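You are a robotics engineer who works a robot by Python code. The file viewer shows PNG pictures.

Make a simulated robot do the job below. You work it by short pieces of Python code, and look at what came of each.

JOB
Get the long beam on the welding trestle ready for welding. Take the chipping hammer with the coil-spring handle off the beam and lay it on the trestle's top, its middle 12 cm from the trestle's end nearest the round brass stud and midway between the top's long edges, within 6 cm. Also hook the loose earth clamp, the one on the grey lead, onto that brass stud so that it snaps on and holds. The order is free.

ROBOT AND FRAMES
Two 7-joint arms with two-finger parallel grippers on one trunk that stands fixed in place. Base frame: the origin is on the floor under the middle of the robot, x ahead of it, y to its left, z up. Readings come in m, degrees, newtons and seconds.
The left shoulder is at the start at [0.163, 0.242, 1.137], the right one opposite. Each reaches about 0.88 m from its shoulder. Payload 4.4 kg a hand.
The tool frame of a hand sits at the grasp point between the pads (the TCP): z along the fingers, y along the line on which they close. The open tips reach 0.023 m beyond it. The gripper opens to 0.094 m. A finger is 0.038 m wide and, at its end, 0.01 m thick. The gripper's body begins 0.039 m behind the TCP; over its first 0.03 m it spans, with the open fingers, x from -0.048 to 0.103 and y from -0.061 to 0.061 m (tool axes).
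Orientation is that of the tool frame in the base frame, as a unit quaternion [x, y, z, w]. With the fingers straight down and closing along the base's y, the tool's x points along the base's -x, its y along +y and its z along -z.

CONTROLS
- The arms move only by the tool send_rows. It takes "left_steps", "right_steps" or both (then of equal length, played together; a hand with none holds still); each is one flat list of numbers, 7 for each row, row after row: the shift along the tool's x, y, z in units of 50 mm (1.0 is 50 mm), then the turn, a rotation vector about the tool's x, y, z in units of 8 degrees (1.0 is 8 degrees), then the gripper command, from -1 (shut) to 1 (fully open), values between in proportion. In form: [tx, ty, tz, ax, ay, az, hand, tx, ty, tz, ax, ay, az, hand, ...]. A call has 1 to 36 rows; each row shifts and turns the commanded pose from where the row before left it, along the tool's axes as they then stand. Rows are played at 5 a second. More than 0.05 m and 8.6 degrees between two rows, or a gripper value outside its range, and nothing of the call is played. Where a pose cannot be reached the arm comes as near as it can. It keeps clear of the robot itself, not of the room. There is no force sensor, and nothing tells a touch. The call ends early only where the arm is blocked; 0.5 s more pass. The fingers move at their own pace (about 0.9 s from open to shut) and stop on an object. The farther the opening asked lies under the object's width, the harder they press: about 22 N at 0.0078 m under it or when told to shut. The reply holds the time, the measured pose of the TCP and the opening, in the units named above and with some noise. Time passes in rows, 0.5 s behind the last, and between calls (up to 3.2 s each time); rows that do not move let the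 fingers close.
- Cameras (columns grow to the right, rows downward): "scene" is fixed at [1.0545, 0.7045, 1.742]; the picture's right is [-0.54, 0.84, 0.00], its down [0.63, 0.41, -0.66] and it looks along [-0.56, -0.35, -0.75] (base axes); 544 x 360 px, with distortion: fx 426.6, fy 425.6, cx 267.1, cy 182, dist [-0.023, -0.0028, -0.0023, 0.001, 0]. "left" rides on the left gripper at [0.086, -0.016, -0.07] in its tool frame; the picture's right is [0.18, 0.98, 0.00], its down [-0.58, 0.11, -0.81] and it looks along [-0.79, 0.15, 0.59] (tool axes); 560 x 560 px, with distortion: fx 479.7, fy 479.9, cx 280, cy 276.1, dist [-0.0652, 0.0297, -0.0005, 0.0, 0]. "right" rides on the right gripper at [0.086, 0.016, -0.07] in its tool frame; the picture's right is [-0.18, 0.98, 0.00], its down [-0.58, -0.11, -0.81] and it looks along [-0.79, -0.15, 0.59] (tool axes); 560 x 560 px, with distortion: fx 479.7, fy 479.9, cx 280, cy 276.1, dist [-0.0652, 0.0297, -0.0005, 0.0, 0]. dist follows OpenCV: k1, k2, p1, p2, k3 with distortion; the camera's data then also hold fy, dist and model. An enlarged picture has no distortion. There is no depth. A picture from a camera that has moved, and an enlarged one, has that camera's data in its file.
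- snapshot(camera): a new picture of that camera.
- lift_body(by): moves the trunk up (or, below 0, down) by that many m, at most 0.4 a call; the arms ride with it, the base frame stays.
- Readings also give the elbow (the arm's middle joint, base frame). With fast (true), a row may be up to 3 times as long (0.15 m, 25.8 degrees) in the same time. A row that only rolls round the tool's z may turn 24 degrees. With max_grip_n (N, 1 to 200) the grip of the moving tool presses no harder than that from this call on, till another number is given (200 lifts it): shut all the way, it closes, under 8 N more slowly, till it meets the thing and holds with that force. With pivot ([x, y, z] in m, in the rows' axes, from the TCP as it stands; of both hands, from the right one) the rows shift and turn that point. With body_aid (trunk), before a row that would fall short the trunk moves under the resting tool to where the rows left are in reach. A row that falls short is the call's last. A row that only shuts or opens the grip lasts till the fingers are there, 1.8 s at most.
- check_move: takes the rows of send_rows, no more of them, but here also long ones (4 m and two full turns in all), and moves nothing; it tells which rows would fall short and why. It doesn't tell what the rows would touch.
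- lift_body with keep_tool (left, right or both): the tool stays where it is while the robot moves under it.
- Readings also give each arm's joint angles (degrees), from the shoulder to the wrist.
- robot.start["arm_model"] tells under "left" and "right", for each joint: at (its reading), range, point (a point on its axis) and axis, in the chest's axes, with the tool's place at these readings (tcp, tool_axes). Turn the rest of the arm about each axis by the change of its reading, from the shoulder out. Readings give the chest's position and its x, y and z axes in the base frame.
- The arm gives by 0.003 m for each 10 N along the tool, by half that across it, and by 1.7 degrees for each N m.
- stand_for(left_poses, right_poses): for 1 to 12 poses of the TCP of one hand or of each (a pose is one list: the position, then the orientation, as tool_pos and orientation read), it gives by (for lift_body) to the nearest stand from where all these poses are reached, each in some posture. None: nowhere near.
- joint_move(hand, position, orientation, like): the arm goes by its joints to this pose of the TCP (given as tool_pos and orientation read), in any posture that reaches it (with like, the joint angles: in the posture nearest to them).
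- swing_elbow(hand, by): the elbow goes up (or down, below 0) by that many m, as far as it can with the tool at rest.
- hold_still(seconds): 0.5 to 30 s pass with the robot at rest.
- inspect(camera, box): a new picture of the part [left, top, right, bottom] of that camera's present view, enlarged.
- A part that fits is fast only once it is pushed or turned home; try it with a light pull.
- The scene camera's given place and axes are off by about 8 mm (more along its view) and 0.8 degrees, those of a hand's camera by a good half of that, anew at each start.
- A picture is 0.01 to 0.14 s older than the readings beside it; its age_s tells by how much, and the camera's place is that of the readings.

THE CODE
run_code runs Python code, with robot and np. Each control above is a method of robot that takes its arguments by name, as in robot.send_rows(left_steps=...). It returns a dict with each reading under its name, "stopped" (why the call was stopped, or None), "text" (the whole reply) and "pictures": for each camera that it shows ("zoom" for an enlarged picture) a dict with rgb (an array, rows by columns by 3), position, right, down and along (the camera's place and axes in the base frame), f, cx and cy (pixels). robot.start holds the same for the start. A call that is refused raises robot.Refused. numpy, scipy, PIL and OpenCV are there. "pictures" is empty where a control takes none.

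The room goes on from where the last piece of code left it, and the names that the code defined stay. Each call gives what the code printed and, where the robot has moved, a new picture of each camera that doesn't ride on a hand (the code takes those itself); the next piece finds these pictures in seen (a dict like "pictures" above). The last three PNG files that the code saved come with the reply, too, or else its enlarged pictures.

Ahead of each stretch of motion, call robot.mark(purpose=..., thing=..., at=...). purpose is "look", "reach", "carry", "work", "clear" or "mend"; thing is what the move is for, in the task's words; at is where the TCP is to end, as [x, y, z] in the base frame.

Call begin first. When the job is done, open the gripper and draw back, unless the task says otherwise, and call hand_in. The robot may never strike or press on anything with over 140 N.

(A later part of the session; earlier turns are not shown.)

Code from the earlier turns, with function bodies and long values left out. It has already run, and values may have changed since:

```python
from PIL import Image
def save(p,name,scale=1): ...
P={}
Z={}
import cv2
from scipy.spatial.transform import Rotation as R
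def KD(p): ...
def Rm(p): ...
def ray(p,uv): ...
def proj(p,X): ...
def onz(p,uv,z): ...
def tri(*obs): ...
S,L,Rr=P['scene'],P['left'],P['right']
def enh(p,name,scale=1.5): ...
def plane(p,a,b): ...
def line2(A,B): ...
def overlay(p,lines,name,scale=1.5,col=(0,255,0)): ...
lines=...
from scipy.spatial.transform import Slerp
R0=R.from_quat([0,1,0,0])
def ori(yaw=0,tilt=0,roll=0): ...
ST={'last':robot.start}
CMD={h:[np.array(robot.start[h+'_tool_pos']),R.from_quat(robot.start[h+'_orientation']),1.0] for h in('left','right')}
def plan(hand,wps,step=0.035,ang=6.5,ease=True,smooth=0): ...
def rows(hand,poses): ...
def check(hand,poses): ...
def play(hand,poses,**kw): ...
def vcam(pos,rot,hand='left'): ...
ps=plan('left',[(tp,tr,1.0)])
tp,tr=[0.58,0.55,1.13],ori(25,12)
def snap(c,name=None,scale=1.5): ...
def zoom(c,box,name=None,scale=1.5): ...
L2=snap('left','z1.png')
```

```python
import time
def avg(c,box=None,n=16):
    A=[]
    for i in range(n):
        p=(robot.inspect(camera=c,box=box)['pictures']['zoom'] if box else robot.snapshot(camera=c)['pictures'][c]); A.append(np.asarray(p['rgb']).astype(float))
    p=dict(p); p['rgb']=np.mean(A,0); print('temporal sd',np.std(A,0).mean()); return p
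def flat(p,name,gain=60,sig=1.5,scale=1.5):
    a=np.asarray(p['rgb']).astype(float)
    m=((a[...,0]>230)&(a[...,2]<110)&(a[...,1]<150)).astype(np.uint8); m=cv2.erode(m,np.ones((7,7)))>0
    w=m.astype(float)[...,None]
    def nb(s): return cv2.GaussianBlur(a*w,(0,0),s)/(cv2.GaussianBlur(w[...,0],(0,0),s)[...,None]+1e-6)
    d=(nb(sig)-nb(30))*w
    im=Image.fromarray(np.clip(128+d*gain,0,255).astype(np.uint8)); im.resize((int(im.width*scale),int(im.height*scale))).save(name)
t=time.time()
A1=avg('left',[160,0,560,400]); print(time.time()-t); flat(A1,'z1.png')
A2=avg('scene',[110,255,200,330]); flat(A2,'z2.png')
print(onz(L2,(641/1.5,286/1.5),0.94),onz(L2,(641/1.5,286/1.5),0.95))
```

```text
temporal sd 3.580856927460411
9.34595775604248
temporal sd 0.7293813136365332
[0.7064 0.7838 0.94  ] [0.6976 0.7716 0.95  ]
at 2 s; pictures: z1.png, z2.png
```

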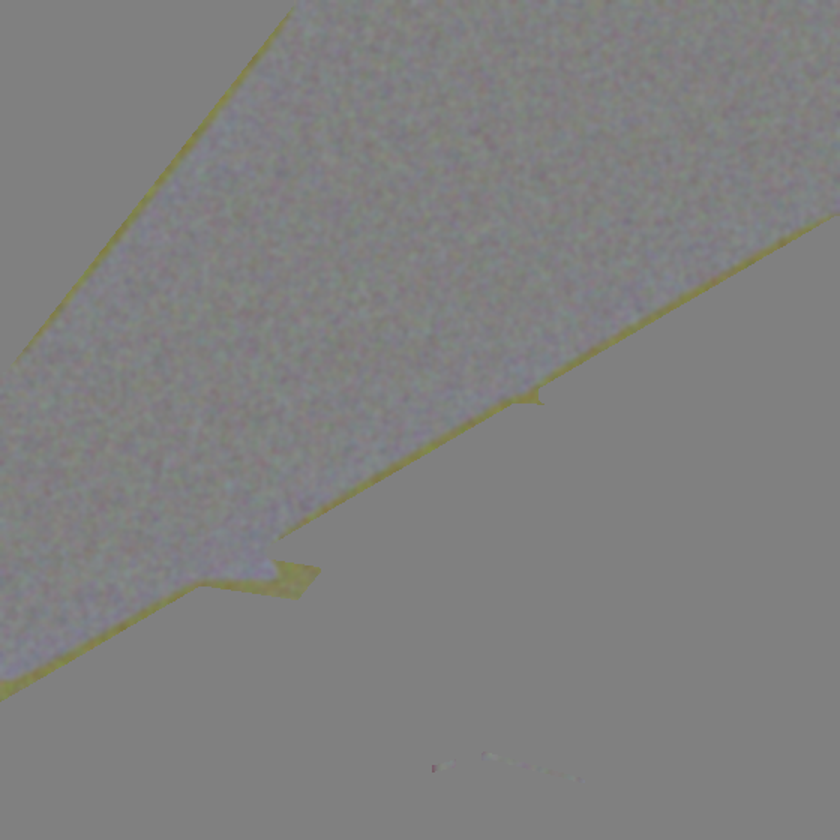

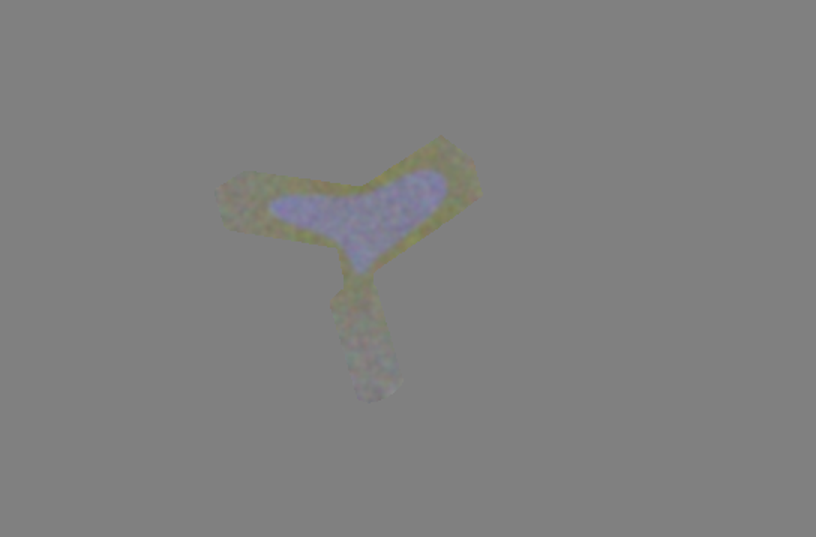

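```python
tp,tr=[0.625,0.44,0.975],ori(60,55)
v=vcam(tp,tr); print(v['position'])
ln=[[(x,0.64,0.93),(x,0.785,0.93),(x,0.785,0.96)] for x in np.arange(0.5,1.01,0.1)]+[[(0.45,y,0.93),(1.1,y,0.93)] for y in (0.64,0.785)]
overlay(v,ln,'z1.png')
ps=plan('left',[(tp,tr,1.0)]); print(len(ps)); check('left',ps);
def rect(p,z,xr,yr,res=0.0005):
    xs=np.arange(xr[1],xr[0],-res); ys=np.arange(yr[1],yr[0],-res)
    X,Y=np.meshgrid(xs,ys,indexing='ij'); uv=proj(p,np.c_[X.ravel(),Y.ravel(),np.full(X.size,z)]).reshape(X.shape+(2,)).astype(np.float32)
    return cv2.remap(np.asarray(p['rgb']).astype(np.uint8),uv[...,0],uv[...,1],cv2.INTER_CUBIC)
Z['s7']=zoom('scene',[70,195,250,345]); Z['r2']=zoom('right',[180,0,560,220])
a=rect(Z['s7'],0.797,(0.63,0.92),(-0.1,0.42)); b=rect(Z['r2'],0.797,(0.63,0.92),(-0.1,0.42))
Image.fromarray(np.clip(np.vstack([a,b]).astype(float)*1.6,0,255).astype(np.uint8)).save('z2.png')
```

```text
[0.5855 0.3396 0.9447]
11
every row is in reach
at 2 s; pictures: scene, z1.png, z2.png
```

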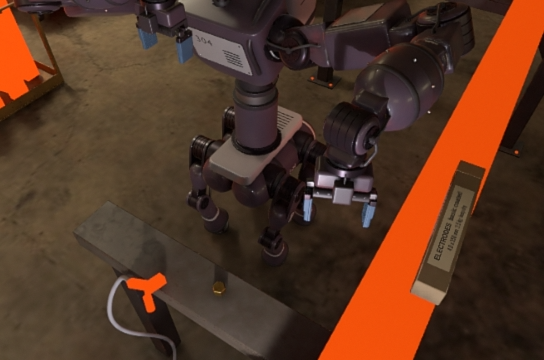

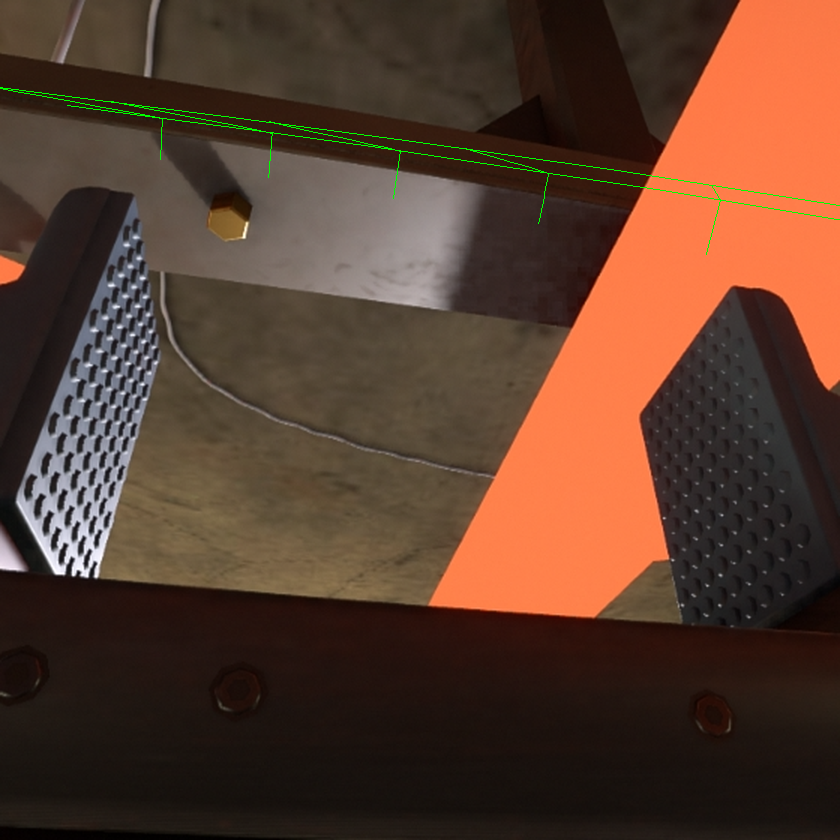

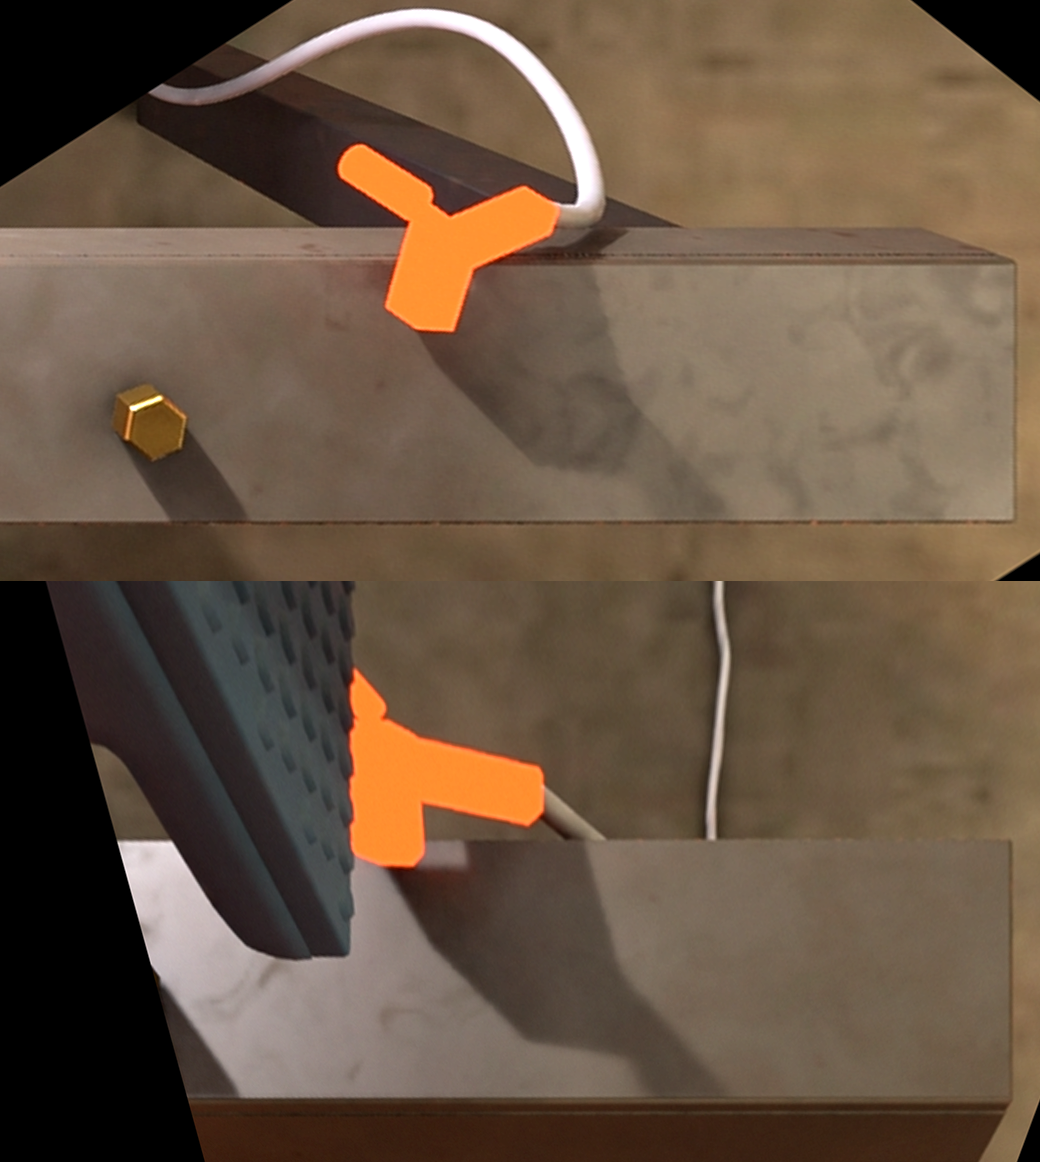

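```python
robot.mark(purpose='look',thing='chipping hammer on the beam',at=tp)
play('left',ps)
L3=snap('left','z1.png')
Z['l6']=zoom('left',[40,20,300,200],'z2.png',2)
Z['l7']=zoom('left',[280,40,540,220],'z3.png',2)
```

```text
stopped: None pos [0.6251 0.4391 0.9724] err [ 0.0001 -0.0009 -0.0026] ang 0.4 w 0.094 j [50.5, 77.0, -32.5, 120.8, 24.7, -108.5, 101.3] elbow [0.3201, 0.5761, 1.0607]
at 5 s; pictures: scene, z1.png, z2.png, z3.png
```

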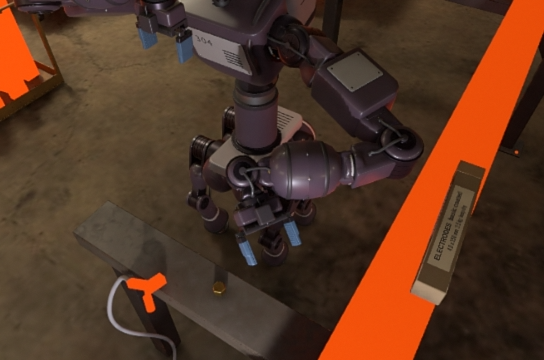

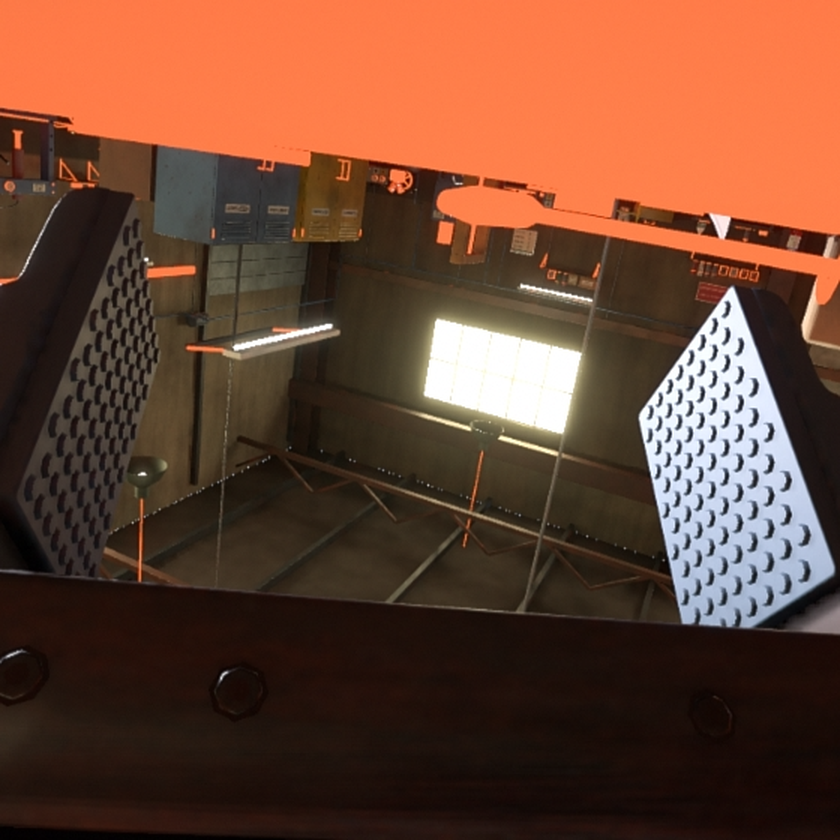

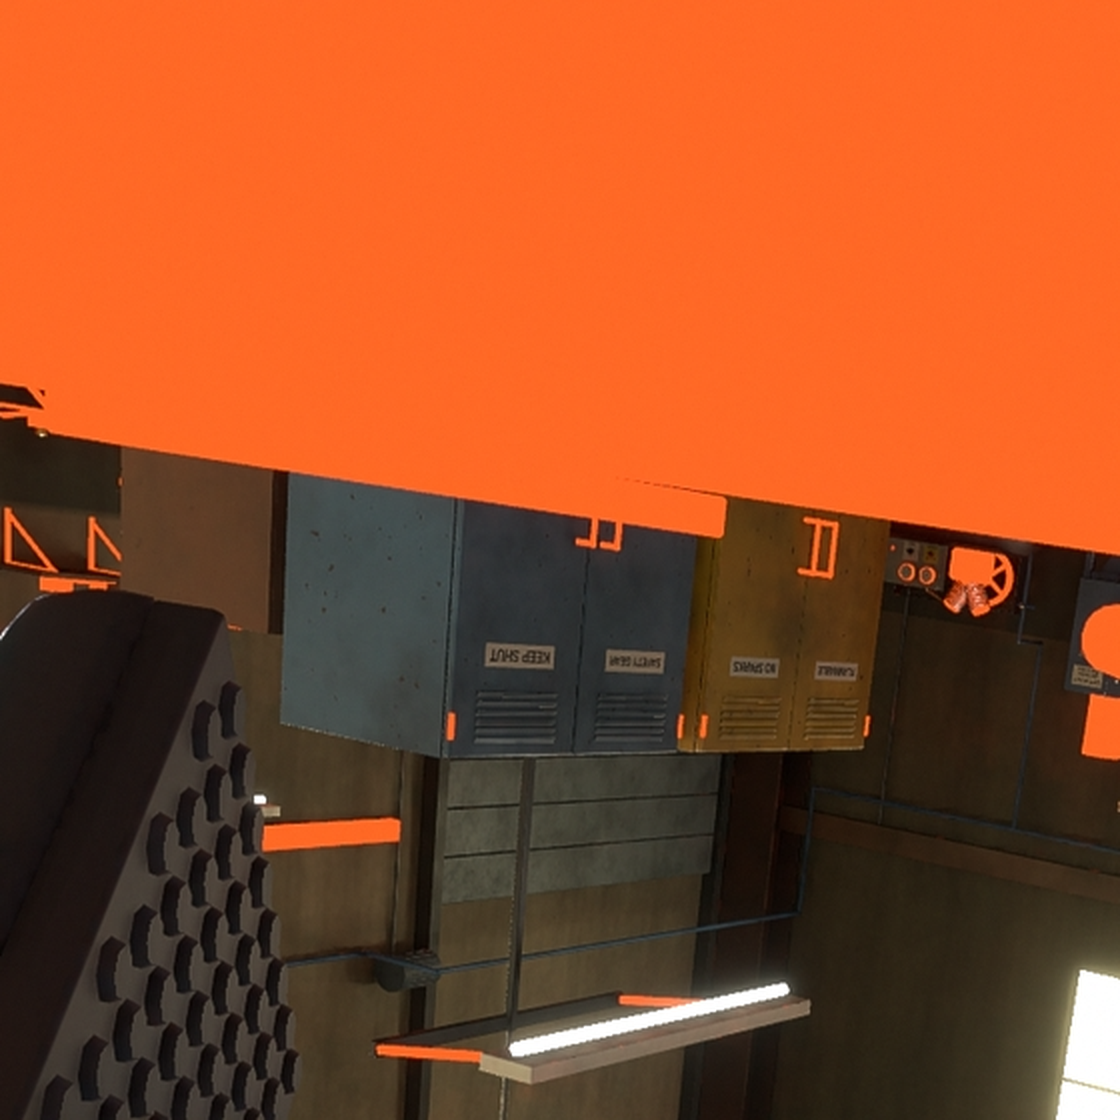

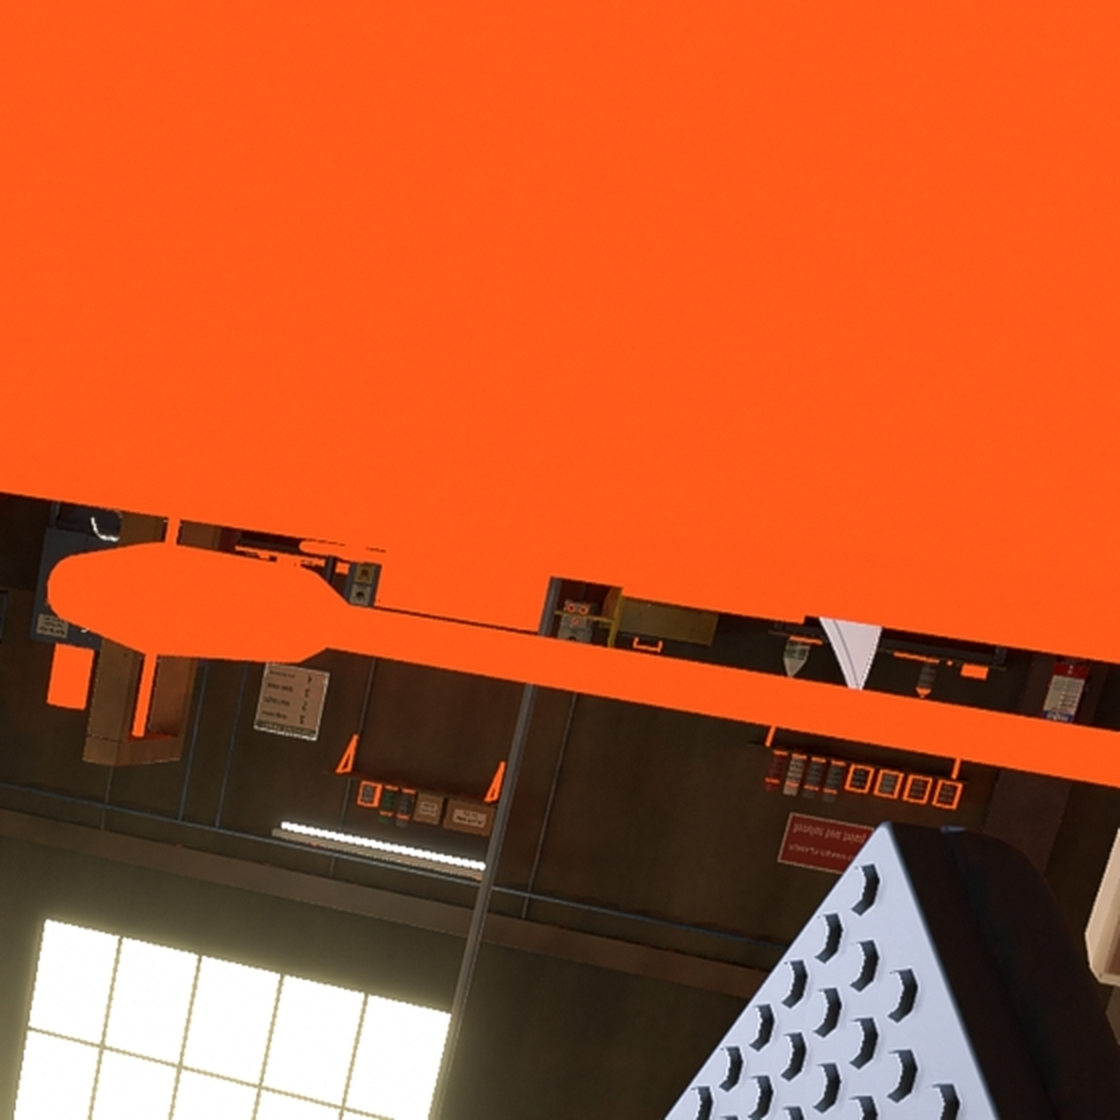

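```python
Z['l8']=zoom('left',[280,85,400,205]); Z['l9']=zoom('left',[460,120,560,240])
def saveup(p,name,scale=1.5):
    im=Image.fromarray(np.asarray(p['rgb']).astype(np.uint8)); im.resize((int(im.width*scale),int(im.height*scale)),Image.LANCZOS).save(name)
saveup(Z['l8'],'z1.png'); saveup(Z['l9'],'z2.png')
Z['s8']=zoom('scene',[330,200,480,360],'z3.png',2)
print(tri((Z['l7'],(52/2,590/2)),(Z['l4'],(358/1.5,400/1.5))))
def ony(p,uv,y):
    o,v=ray(p,uv); return o+v*(y-o[1])/v[1]
for uv in [(437,203),(545,215),(820,262),(828,300),(839,230),(400,165)]:
    print(uv,[ony(L3,np.array(uv)/1.5,y) for y in (0.66,0.70,0.74,0.785)])
```

```text
(array([0.7343, 0.7775, 0.9469]), [0.0284, 0.0284])
(437, 203) [array([0.7161, 0.66  , 0.9532]), array([0.7326, 0.7   , 0.9545]), array([0.749 , 0.74  , 0.9558]), array([0.7675, 0.785 , 0.9573])]
(545, 215) [array([0.6645, 0.66  , 0.9504]), array([0.6745, 0.7   , 0.9514]), array([0.6845, 0.74  , 0.9524]), array([0.6958, 0.785 , 0.9535])]
(820, 262) [array([0.5524, 0.66  , 0.9499]), array([0.5484, 0.7   , 0.9508]), array([0.5444, 0.74  , 0.9517]), array([0.54  , 0.785 , 0.9528])]
(828, 300) [array([0.5455, 0.66  , 0.9636]), array([0.5407, 0.7   , 0.9662]), array([0.5359, 0.74  , 0.9688]), array([0.5305, 0.785 , 0.9717])]
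(839, 230) [array([0.5492, 0.66  , 0.937 ]), array([0.5448, 0.7   , 0.9363]), array([0.5405, 0.74  , 0.9356]), array([0.5356, 0.785 , 0.9348])]
(400, 165) [array([0.7376, 0.66  , 0.9389]), array([0.7567, 0.7   , 0.9384]), array([0.7758, 0.74  , 0.9379]), array([0.7973, 0.785 , 0.9374])]
at 5 s; pictures: z1.png, z2.png, z3.png
```

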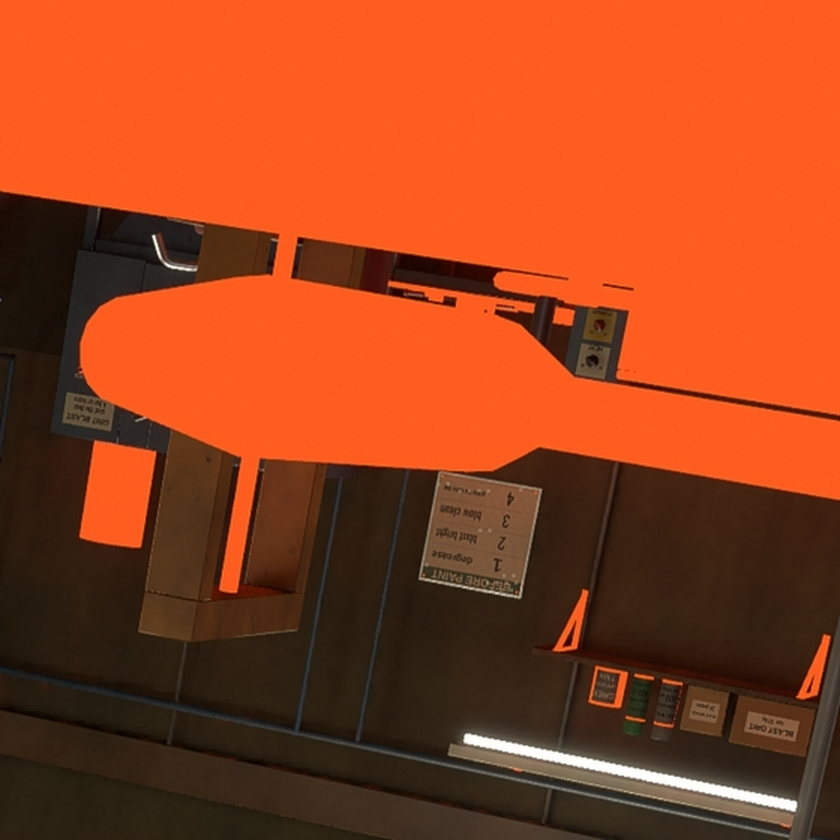

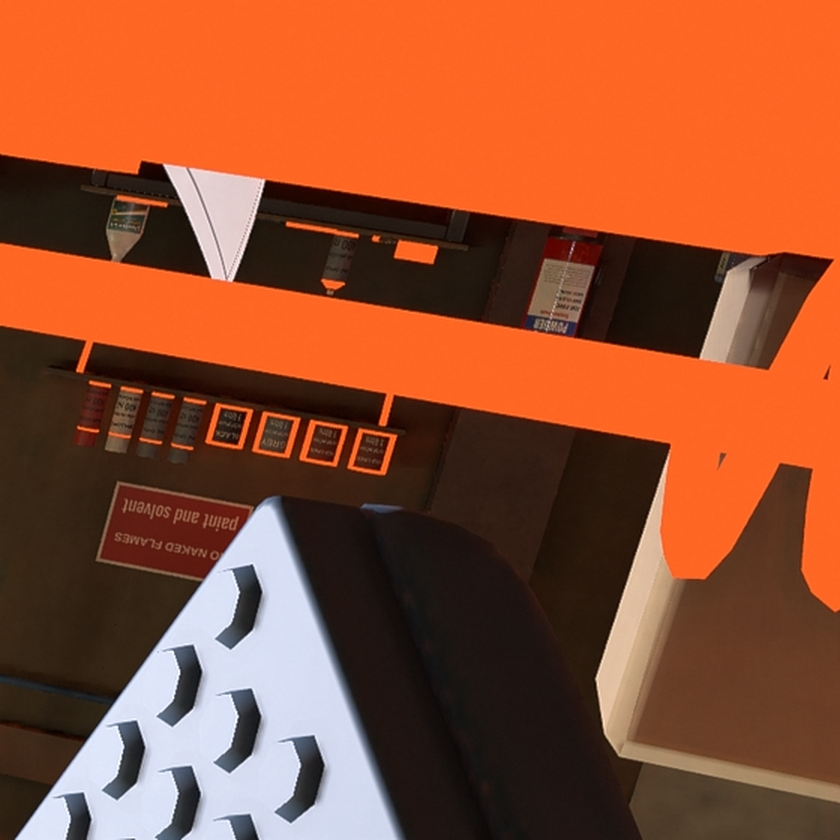

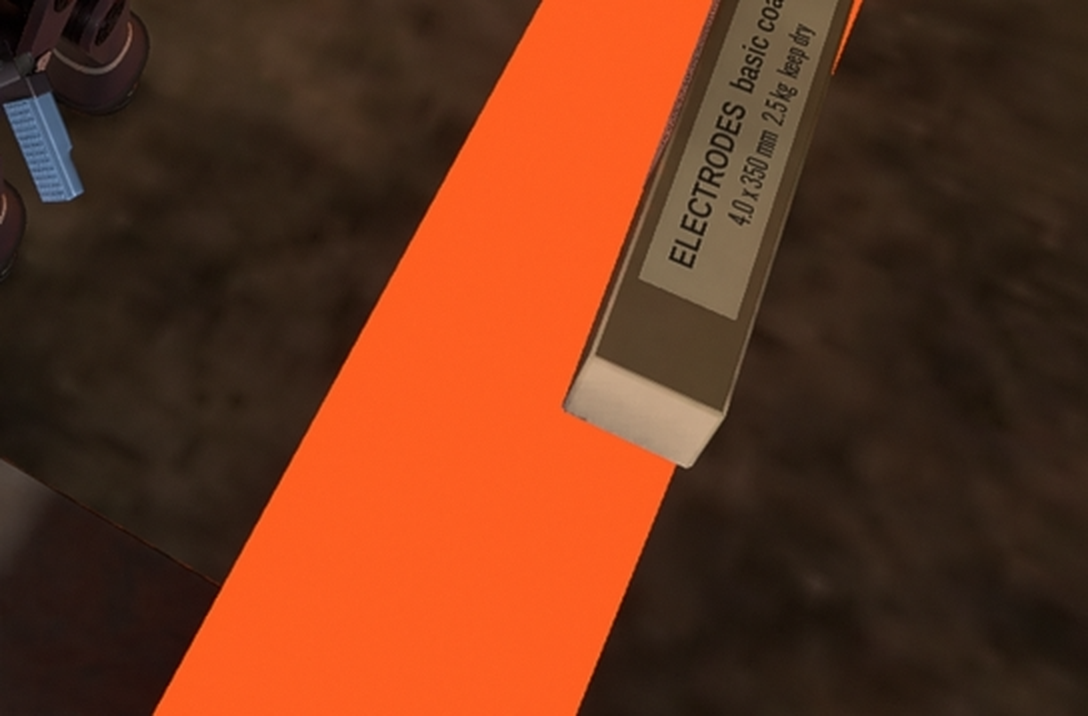

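```python
print('box top near',tri((Z['s8'],(597/2,355/2)),(Z['l9'],(624/1.5,755/1.5))))
print('box top far',tri((Z['s8'],(727/2,411/2)),(Z['l9'],(597/1.5,682/1.5))))
print('box bottom near',tri((Z['s8'],(563/2,407/2)),(Z['l9'],(772/1.5,255/1.5))))
print('far tip',tri((Z['l8'],(560/1.5,408/1.5)),(Z['l4'],(345/1.5,397/1.5))))
for y in (0.64,0.785): print([ony(Z['l8'],np.array(uv)/1.5,y) for uv in [(0,191),(380,251)]],[ony(Z['l9'],np.array(uv)/1.5,y) for uv in [(300,184),(700,244)]])
print('cyl end',tri((Z['s4'],(385/1.5,397/1.5)),(L,(20/1.5,269/1.5))))
print('near tip',[ony(Z['l8'],(128/1.5,345/1.5),y) for y in (0.63,0.64,0.65,0.66)])
print('head mid',[ony(Z['l8'],(370/1.5,375/1.5),y) for y in (0.70,0.71,0.72)])
for nm,p,a,b in [('shaft@head',Z['l8'],(620,383),(610,460)),('shaft l9 left',Z['l9'],(10,244),(0,326)),('shaft@coil',Z['l9'],(680,354),(667,442)),('coil',Z['l9'],(730,250),(685,578))]:
    A,B=ony(p,np.array(a)/1.5,0.69),ony(p,np.array(b)/1.5,0.69); print(nm,A,B,np.linalg.norm(A-B))
AM=robot.start['arm_model']
def fk(hand,q,rd=None):
    rd=rd or ST['last']; m=AM[hand]; Rt=np.eye(3); t=np.zeros(3); pts=[]
    for i in range(7):
        a=np.array(m['axis'][i]); a=a/np.linalg.norm(a); p=np.array(m['point'][i]); pts.append(Rt@p+t)
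        Ri=R.from_rotvec(a*np.radians(q[i]-m['at'][i])).as_matrix()
        t=Rt@(p-Ri@p)+t; Rt=Rt@Ri
    C=np.array(rd['chest axes']).T; c=np.array(rd['chest position'])
    pts.append(Rt@np.array(m['tcp'])+t)
    return np.array(pts)@C.T+c, R.from_matrix(C@Rt@np.array(m['tool_axes']).T)
pts,rr=fk('left',ST['last']['left_joint angles']); print(pts,rr.as_quat(),ST['last']['left_orientation'])
print(ST['last']['text'])
```

```text
box top near (array([0.5454, 0.7347, 0.9863]), [0.0069, 0.0069])
box top far (array([0.5429, 0.7921, 0.9862]), [0.0053, 0.0053])
box bottom near (array([0.5465, 0.7331, 0.9346]), [0.0063, 0.0063])
far tip (array([0.6947, 0.7667, 0.9535]), [0.0011, 0.0011])
[array([0.7185, 0.64  , 0.9388]), array([0.6804, 0.64  , 0.939 ])] [array([0.586, 0.64 , 0.939]), array([0.5564, 0.64  , 0.939 ])]
[array([0.7833, 0.785 , 0.937 ]), array([0.7268, 0.785 , 0.9373])] [array([0.5869, 0.785 , 0.9373]), array([0.543 , 0.785 , 0.9372])]
cyl end (array([0.8311, 0.2019, 0.7788]), [0.0328, 0.0328])
near tip [array([0.6993, 0.63  , 0.9504]), array([0.7033, 0.64  , 0.9507]), array([0.7072, 0.65  , 0.951 ]), array([0.7112, 0.66  , 0.9512])]
head mid [array([0.6983, 0.7   , 0.9512]), array([0.7014, 0.71  , 0.9515]), array([0.7046, 0.72  , 0.9517])]
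shaft@head [0.6683 0.69   0.9477] [0.6677 0.69   0.9555] 0.007743426782745395
shaft l9 left [0.6107 0.69   0.948 ] [0.6097 0.69   0.9558] 0.007877129876115075
shaft@coil [0.5506 0.69   0.9481] [0.5493 0.69   0.956 ] 0.007977344239470127
coil [0.5493 0.69   0.9385] [0.5444 0.69   0.9678] 0.02968880540005224
[[0.1426 0.171  1.135 ]
 [0.161  0.2426 1.136 ]
 [0.1996 0.3461 1.1149]
 [0.319  0.5756 1.0631]
 [0.4121 0.5082 1.0595]
 [0.5581 0.3241 1.0653]
 [0.5806 0.3633 1.0339]
 [0.6244 0.4395 0.9728]] [-0.4418  0.7683  0.2329  0.4003] [-0.441, 0.768, 0.233, 0.401]
clock: 4.8
left_tool_pos: [0.6251, 0.4391, 0.9724]
left_orientation: [-0.441, 0.768, 0.233, 0.401]
left_gripper_width: 0.094
left_joint angles: [50.5, 77.0, -32.5, 120.8, 24.7, -108.5, 101.3]
left_elbow: [0.3201, 0.5761, 1.0607]
right_tool_pos: [0.4563, 0.0582, 1.238]
right_orientation: [0.0, 1.0, 0.0, 0.0]
right_gripper_width: 0.0939
right_joint angles: [128.2, 38.1, -56.8, 108.5, -62.7, 103.9, -74.4]
right_elbow: [0.517, -0.2662, 1.3023]
left joints allow a turn about the tool's z of: [290.0, -150.0]
trunk travel left (down, up): [-0.15, 0.238]
chest position: [0.1239, 0.0002, 1.1423]
chest axes: [[0.9317, -0.0001, -0.3631], [0.0001, 1.0, 0.0], [0.3631, 0.0, 0.9317]]
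at 5 s; pictures: none, as the robot has not moved
```

```python
G=np.array([0.597,0.699,0.9675]); gy=6
wp=[([0.612,0.56,1.055],ori(32,24),0.8),([G[0],G[1]-0.01,1.04],ori(gy,0),0.55),(G+[0,0,0.035],ori(gy,0),0.55),(G,ori(gy,0),0.55)]
ps=plan('left',wp,smooth=0.8); print(len(ps)); check('left',ps)
for p_,r_,g_ in ps: print(p_,np.round(r_.apply([0,0,1]),2),round(g_,2))
wp2=[(G,ori(gy,0),0.55),(G+[0,0,0.09],ori(gy,0),-1),([0.66,0.45,1.04],ori(30,0),-1),([0.70,0.25,0.97],ori(60,0),-1),([0.724,0.065,0.90],ori(90,0),-1),([0.724,0.065,0.825],ori(90,0),-1)]
check('left',wp[:2]+wp2);
```

```text
16
every row is in reach
[0.6243 0.4462 0.9791] [ 0.42  0.69 -0.6 ] 0.99
[0.623  0.4587 0.9874] [ 0.42  0.64 -0.64] 0.97
[0.621  0.4773 0.9999] [ 0.43  0.57 -0.7 ] 0.94
[0.6189 0.496  1.0123] [ 0.43  0.49 -0.76] 0.91
[0.6169 0.5147 1.0248] [ 0.41  0.41 -0.81] 0.88
[0.6149 0.5334 1.0372] [ 0.39  0.33 -0.86] 0.84
[0.6128 0.5523 1.0488] [ 0.36  0.25 -0.9 ] 0.81
[0.6104 0.5737 1.053 ] [ 0.32  0.19 -0.93] 0.77
[0.6077 0.5972 1.0507] [ 0.26  0.14 -0.96] 0.73
[0.6049 0.6209 1.0479] [ 0.2   0.1  -0.98] 0.68
[0.6022 0.6445 1.0452] [ 0.13  0.06 -0.99] 0.64
[0.5994 0.6682 1.0424] [ 0.06  0.02 -1.  ] 0.59
[0.5975 0.6876 1.0307] [ 0.  0. -1.] 0.55
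[0.597 0.697 1.002] [ 0.  0. -1.] 0.55
[0.597 0.699 0.979] [ 0.  0. -1.] 0.55
[0.597  0.699  0.9675] [ 0.  0. -1.] 0.55
Traceback (most recent call last):
  File "code15", line 7, in <module>
    check('left',wp[:2]+wp2);
    ~~~~~^^^^^^^^^^^^^^^^^^^
  File "code7", line 35, in check
    r=robot.check_move(**{hand+'_steps':rows(hand,poses)}); print(r['text']); return r
                                        ~~~~^^^^^^^^^^^^
  File "code7", line 31, in rows
    o+=list(r.inv().apply(q-p)/0.05)+list(np.degrees((r.inv()*s).as_rotvec())/8)+[gg]
                          ~^~
TypeError: unsupported operand type(s) for -: 'list' and 'list'
at 5 s; pictures: scene
```

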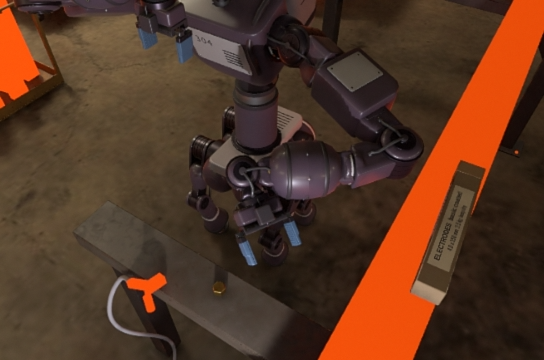

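```python
def W(l): return [(np.array(a,float),b,c) for a,b,c in l]
check('left',W(wp[:2]+wp2));
from scipy.optimize import least_squares
def ik(pos,rot,q0,hand='left',rd=None,w=0.002):
    lo,hi=np.array(AM[hand]['range']).T
    def f(q):
        pts,rr=fk(hand,q,rd); return np.r_[(pts[-1]-pos)*100,np.degrees((rr.inv()*rot).as_rotvec())*0.5,(q-q0)*w]
    s=least_squares(f,np.clip(q0,lo+1,hi-1),bounds=(lo,hi)); return s.x,np.linalg.norm(s.fun[:6])
q=np.array(ST['last']['left_joint angles'],float)
for p_,r_,g_ in W(wp[:2]+wp2):
    q,e=ik(p_,r_,q); print(p_,np.round(q),round(e,3),fk('left',q)[0][3])
```

```text
every row is in reach
[0.612 0.56  1.055] [  31.   77.   16.  104.   62. -100.   45.] 0.001 [0.2506 0.5987 1.0559]
[0.597 0.689 1.04 ] [  42.   81.    7.   69.   72. -110.   -5.] 0.001 [0.2816 0.5955 1.0914]
[0.597  0.699  0.9675] [  37.   77.    6.   68.   69. -104.   -7.] 0.0 [0.2742 0.5925 1.0594]
[0.597  0.699  1.0575] [  45.   82.    6.   66.   71. -111.   -7.] 0.0 [0.2873 0.5948 1.1026]
[0.66 0.45 1.04] [  59.   71.  -11.   93.   76. -115.   55.] 0.001 [0.3596 0.5536 1.0627]
[0.7  0.25 0.97] [  69.   49.  -25.   95.   65. -115.  103.] 0.001 [0.4472 0.4461 0.9979]
[0.724 0.065 0.9  ] [  75.   25.  -33.   81.   50. -111.  139.] 0.0 [0.489  0.2967 0.9551]
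[0.724 0.065 0.825] [  71.   24.  -36.   77.   46. -103.  136.] 0.0 [0.4717 0.2957 0.9279]
at 5 s; pictures: scene
```

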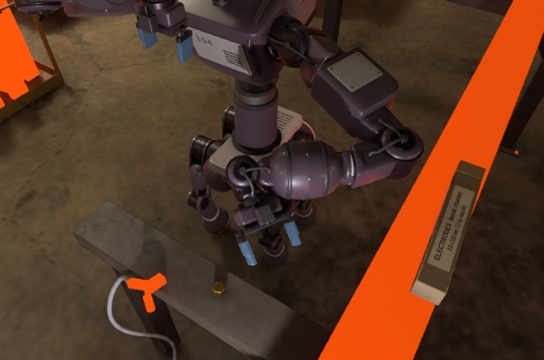

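```python
G=np.array([0.597,0.697,0.9685])
wp=[([0.612,0.56,1.055],ori(32,24),0.8),([G[0],G[1]-0.01,1.04],ori(gy,0),0.55),(G+[0,0,0.035],ori(gy,0),0.55),(G,ori(gy,0),0.55)]
ps=plan('left',wp,smooth=0.8)
robot.mark(purpose='reach',thing='chipping hammer with the coil-spring handle',at=[float(x) for x in G])
play('left',ps)
L4=snap('left','z1.png'); Z['s9']=zoom('scene',[330,200,480,360],'z2.png',2)
```

```text
stopped: None pos [0.5974 0.6979 0.9698] err [0.0004 0.0009 0.0013] ang 0.17 w 0.0728 j [40.3, 91.2, -19.2, 68.4, 91.2, -88.6, -4.4] elbow [0.2635, 0.6064, 1.1411]
at 8 s; pictures: scene, z1.png, z2.png
```

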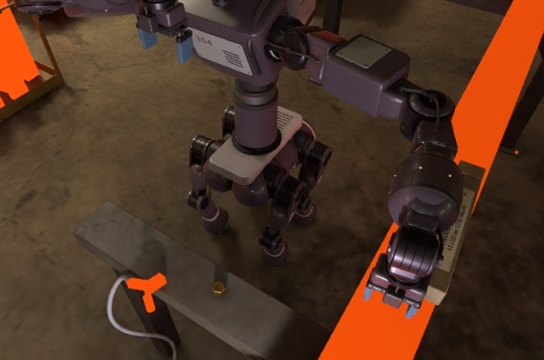

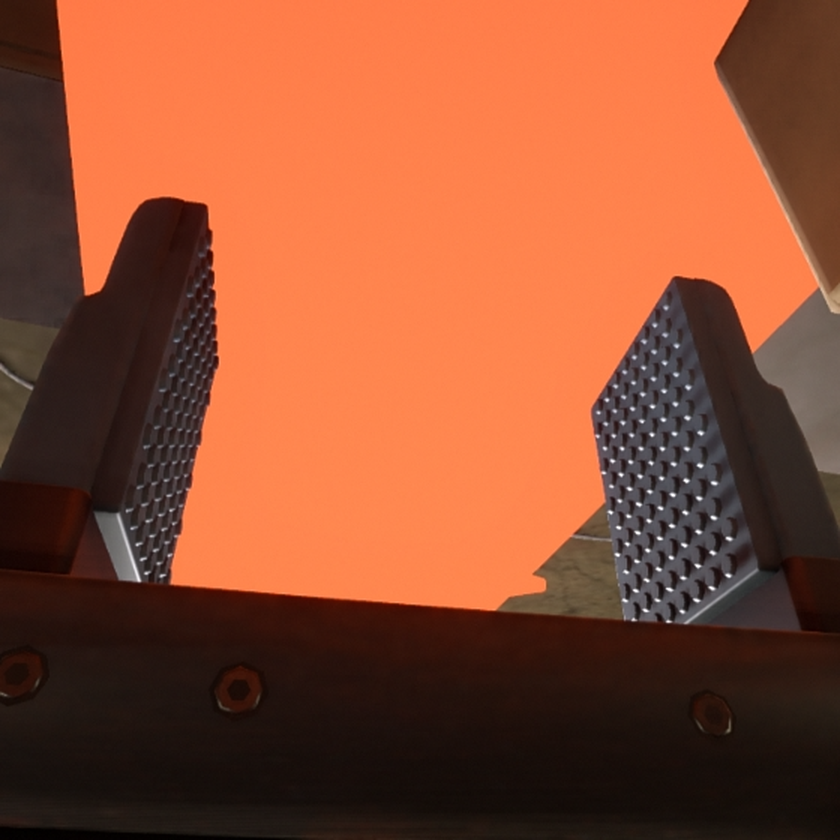

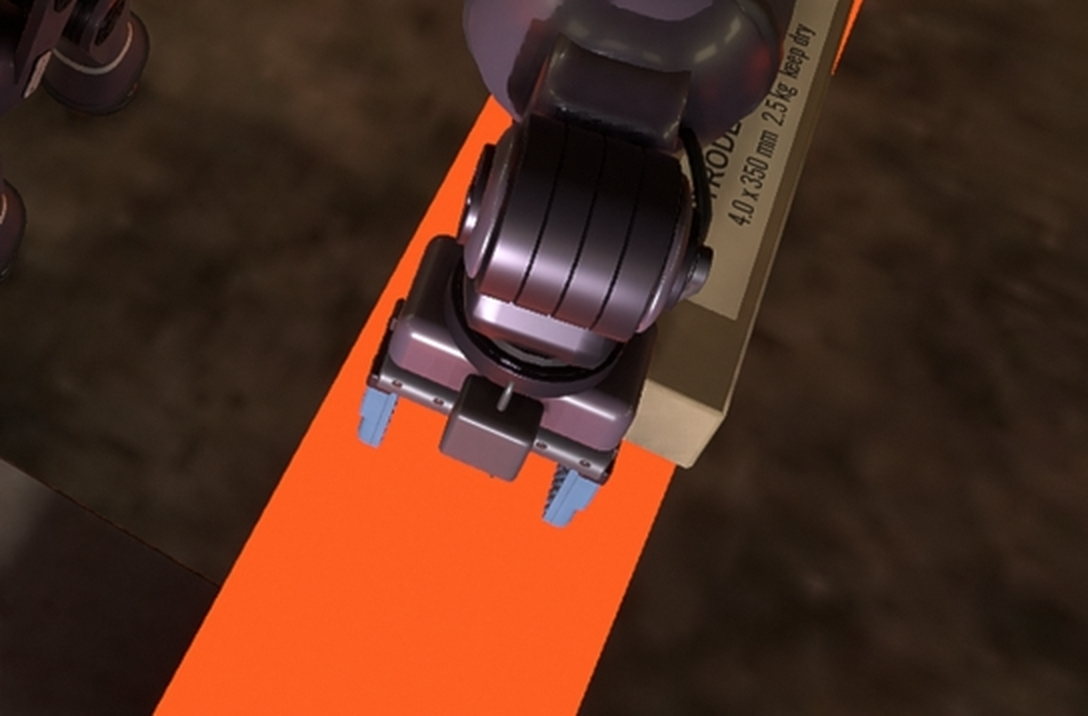

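```python
print('box bottom',tri((L4,(716/1.5,63/1.5)),(Z['l9'],(772/1.5,255/1.5))))
print('box top',tri((L4,(835/1.5,308/1.5)),(Z['l9'],(624/1.5,755/1.5))))
print('plate',tri((L4,(546/1.5,590/1.5)),(L2,(459/1.5,432/1.5))))
print(line2(plane(L4,(818/1.5,289/1.5),(575/1.5,535/1.5)),plane(L2,(839/1.5,157/1.5),(230/1.5,515/1.5))))
print(line2(plane(L4,(818/1.5,289/1.5),(575/1.5,535/1.5)),plane(Z['l9'],(300/1.5,184/1.5),(700/1.5,244/1.5))))
print(L4['position'])
```

```text
box bottom (array([0.5453, 0.7259, 0.9394]), [0.0036, 0.0036])
box top (array([0.5435, 0.7219, 0.9905]), [0.0031, 0.0031])
plate (array([1.1833, 1.0203, 0.7691]), [0.036, 0.036])
(array([0.6   , 0.7643, 0.9475]), array([1.    , 0.0055, 0.0052]))
(array([0.6   , 0.7744, 0.9374]), array([-1.    , -0.0092, -0.0015]))
[0.5123 0.6723 1.0384]
at 8 s; pictures: none, as the robot has not moved
```

```python
G2=G+[0,0,-0.004]
robot.mark(purpose='reach',thing='chipping hammer with the coil-spring handle',at=[float(x) for x in G2])
play('left',[(G2,ori(gy,0),0.3),(G2,ori(gy,0),-1)])
L5=snap('left','z1.png')
```

```text
stopped: None pos [0.5968 0.6974 0.9634] err [-0.0002  0.0004 -0.0011] ang 0.18 w 0.0076 j [40.1, 90.9, -19.3, 68.4, 91.1, -88.3, -4.3] elbow [0.2619, 0.6029, 1.1362]
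at 10 s; pictures: scene, z1.png
```

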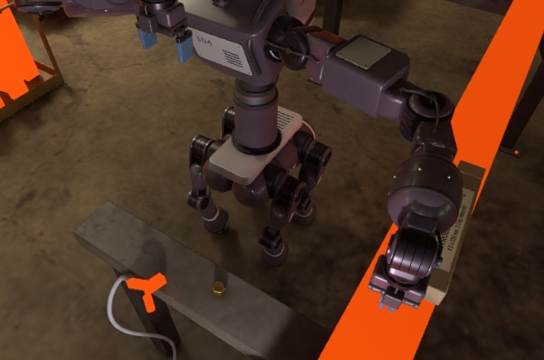

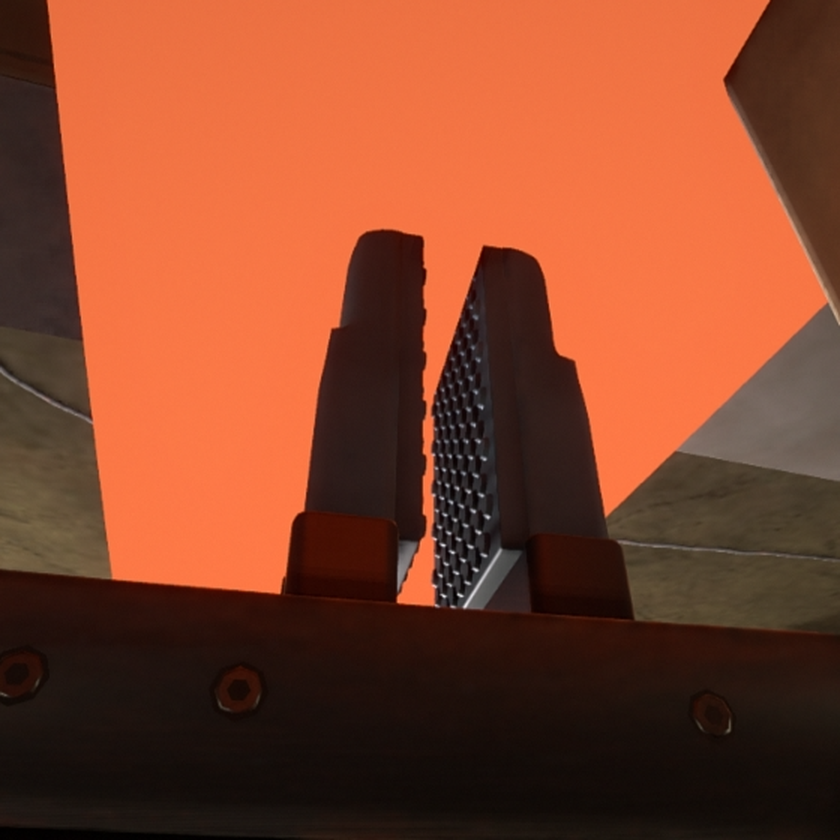

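```python
r=robot.snapshot(camera='left'); print(r['text'])
Z['l10']=zoom('left',[200,130,400,330],'z1.png')
tp=np.array(ST['last']['left_tool_pos']); tr=R.from_quat(ST['last']['left_orientation'])
def T(*pts): return [tp+tr.apply(p) for p in pts]
overlay(Z['l10'],[T((0.05,s*0.004,0.011),(-0.05,s*0.004,0.011)) for s in (-1,1)]+[T((0.019,s*0.004,-0.02),(0.019,s*0.004,0.023),(-0.019,s*0.004,0.023)) for s in (-1,1)],'z2.png')
Z['s10']=zoom('scene',[355,255,445,335],'z3.png',2)
```

```text
taken
at 10 s; pictures: z1.png, z2.png, z3.png
```

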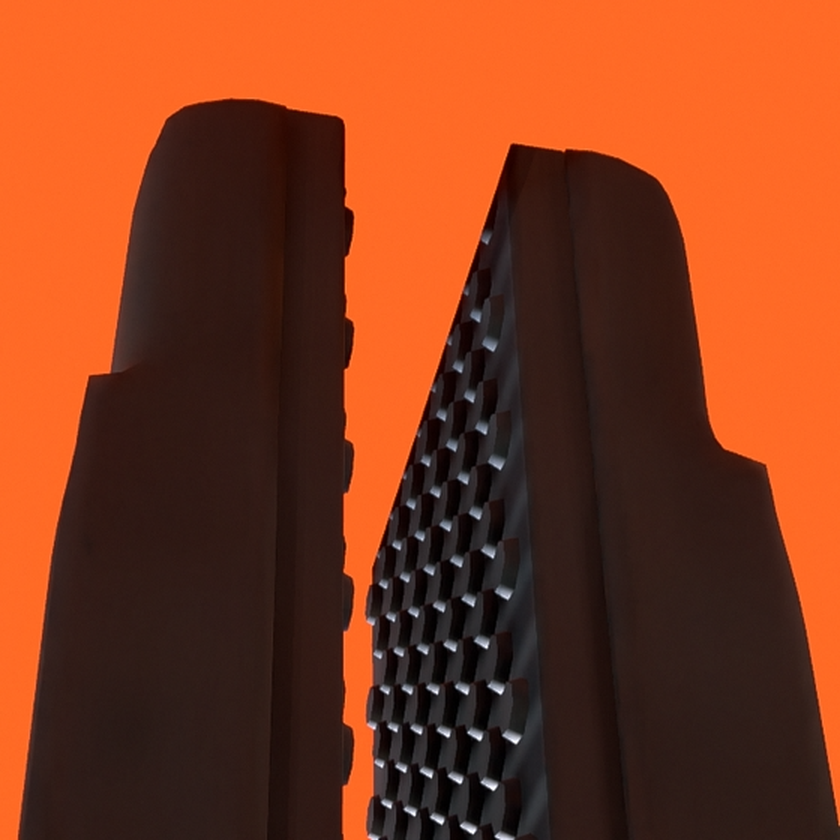

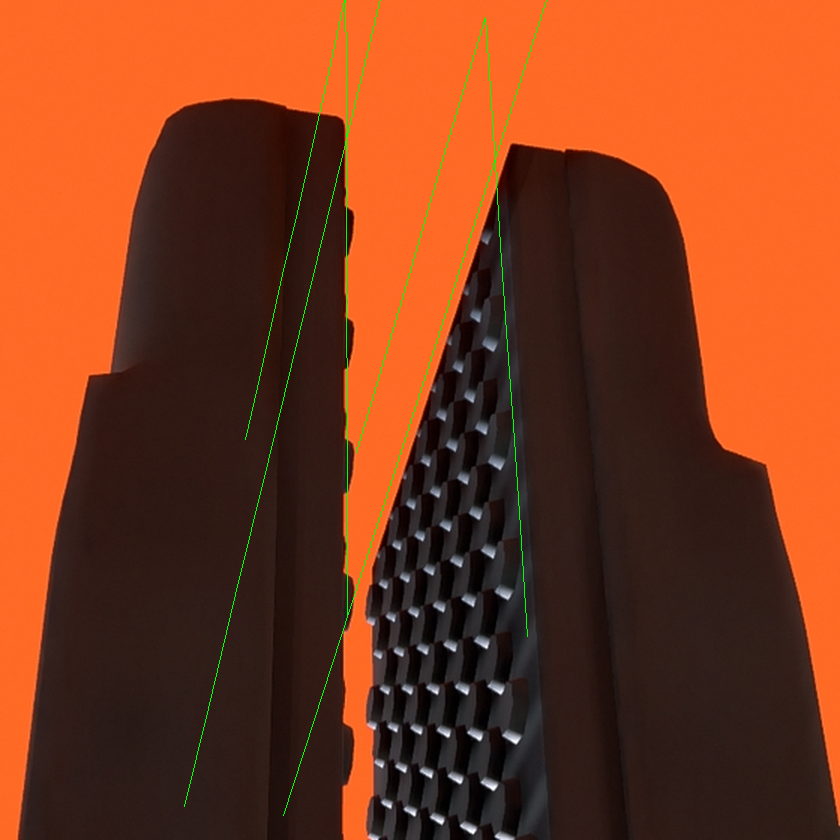

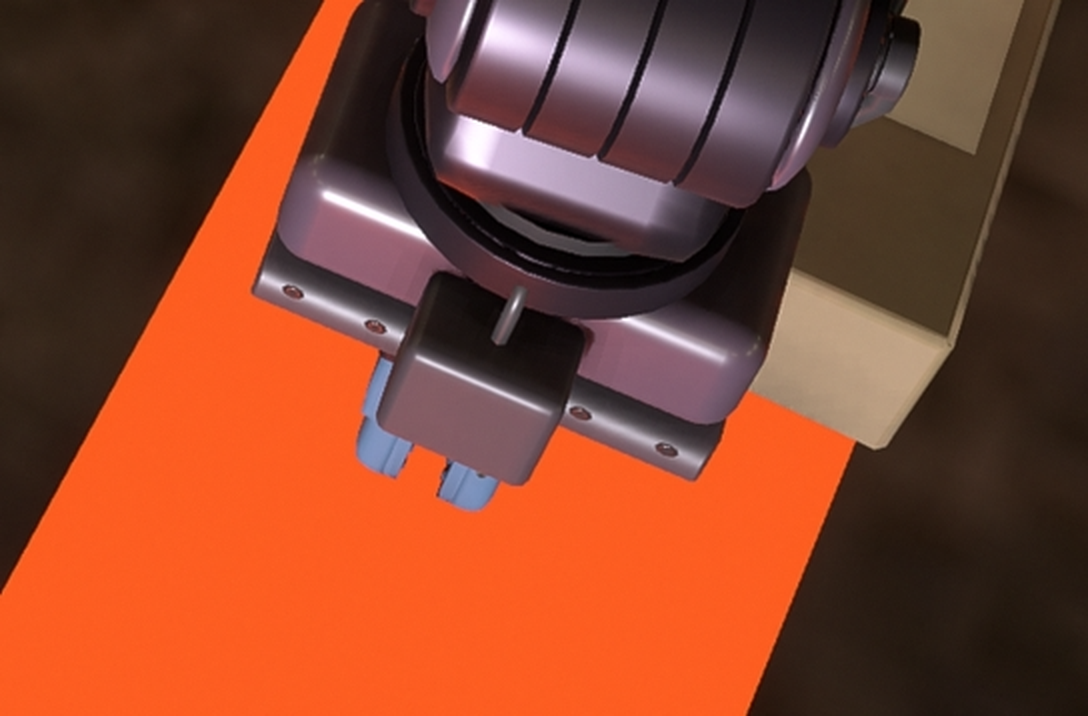

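```python
C0=vcam([0,0,0],R.identity())
def shifted(dy):
    p=dict(C0); p['position']=C0['position']-np.array([0,dy,0]); return p
print('right near tip',tri((shifted(0.047),(735/1.5,287/1.5)),(shifted(0.0364),(676/1.5,277/1.5)),(shifted(0.0038),(484/1.5,247/1.5))))
print('right far tip',tri((shifted(0.047),(639/1.5,415/1.5)),(shifted(0.0364),(592/1.5,410/1.5)),(shifted(0.0038),(433/1.5,398/1.5))))
print('left near tip',tri((shifted(-0.047),(134/1.5,194/1.5)),(shifted(-0.0364),(208/1.5,204/1.5)),(shifted(-0.0038),(423/1.5,236/1.5))))
print('right near root',tri((shifted(0.047),(835/1.5,572/1.5)),(shifted(0.0364),(758/1.5,570/1.5)),(shifted(0.0038),(503/1.5,550/1.5))))
print(tr.inv().apply(L5['position']-tp), tr.inv().apply(L5['along']))
overlay(Z['s10'],[T((-0.019,s*0.004,0.0),(-0.019,s*0.004,0.023),(-0.019,s*0.014,0.023)) for s in (-1,1)],'z2.png',2)
save(L4,'z1.png',1)
a=Image.fromarray(np.asarray(L4['rgb']).astype(np.uint8)).crop((380,170,520,430)).resize((560,1040),Image.LANCZOS); a.save('z1.png')
```

```text
right near tip (array([0.0142, 0.0037, 0.017 ]), [0.0001, 0.0001, 0.0001])
right far tip (array([-0.0227,  0.0032,  0.0164]), [0.0005, 0.0004, 0.0009])
left near tip (array([0.0144, 0.0017, 0.0176]), [0.0001, 0.0001, 0.0001])
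right near root (array([ 0.0139,  0.0033, -0.034 ]), [0.0003, 0.0002, 0.0001])
[ 0.0872 -0.0171 -0.0709] [-0.7924  0.1467  0.5921]
at 10 s; pictures: z2.png, z1.png
```

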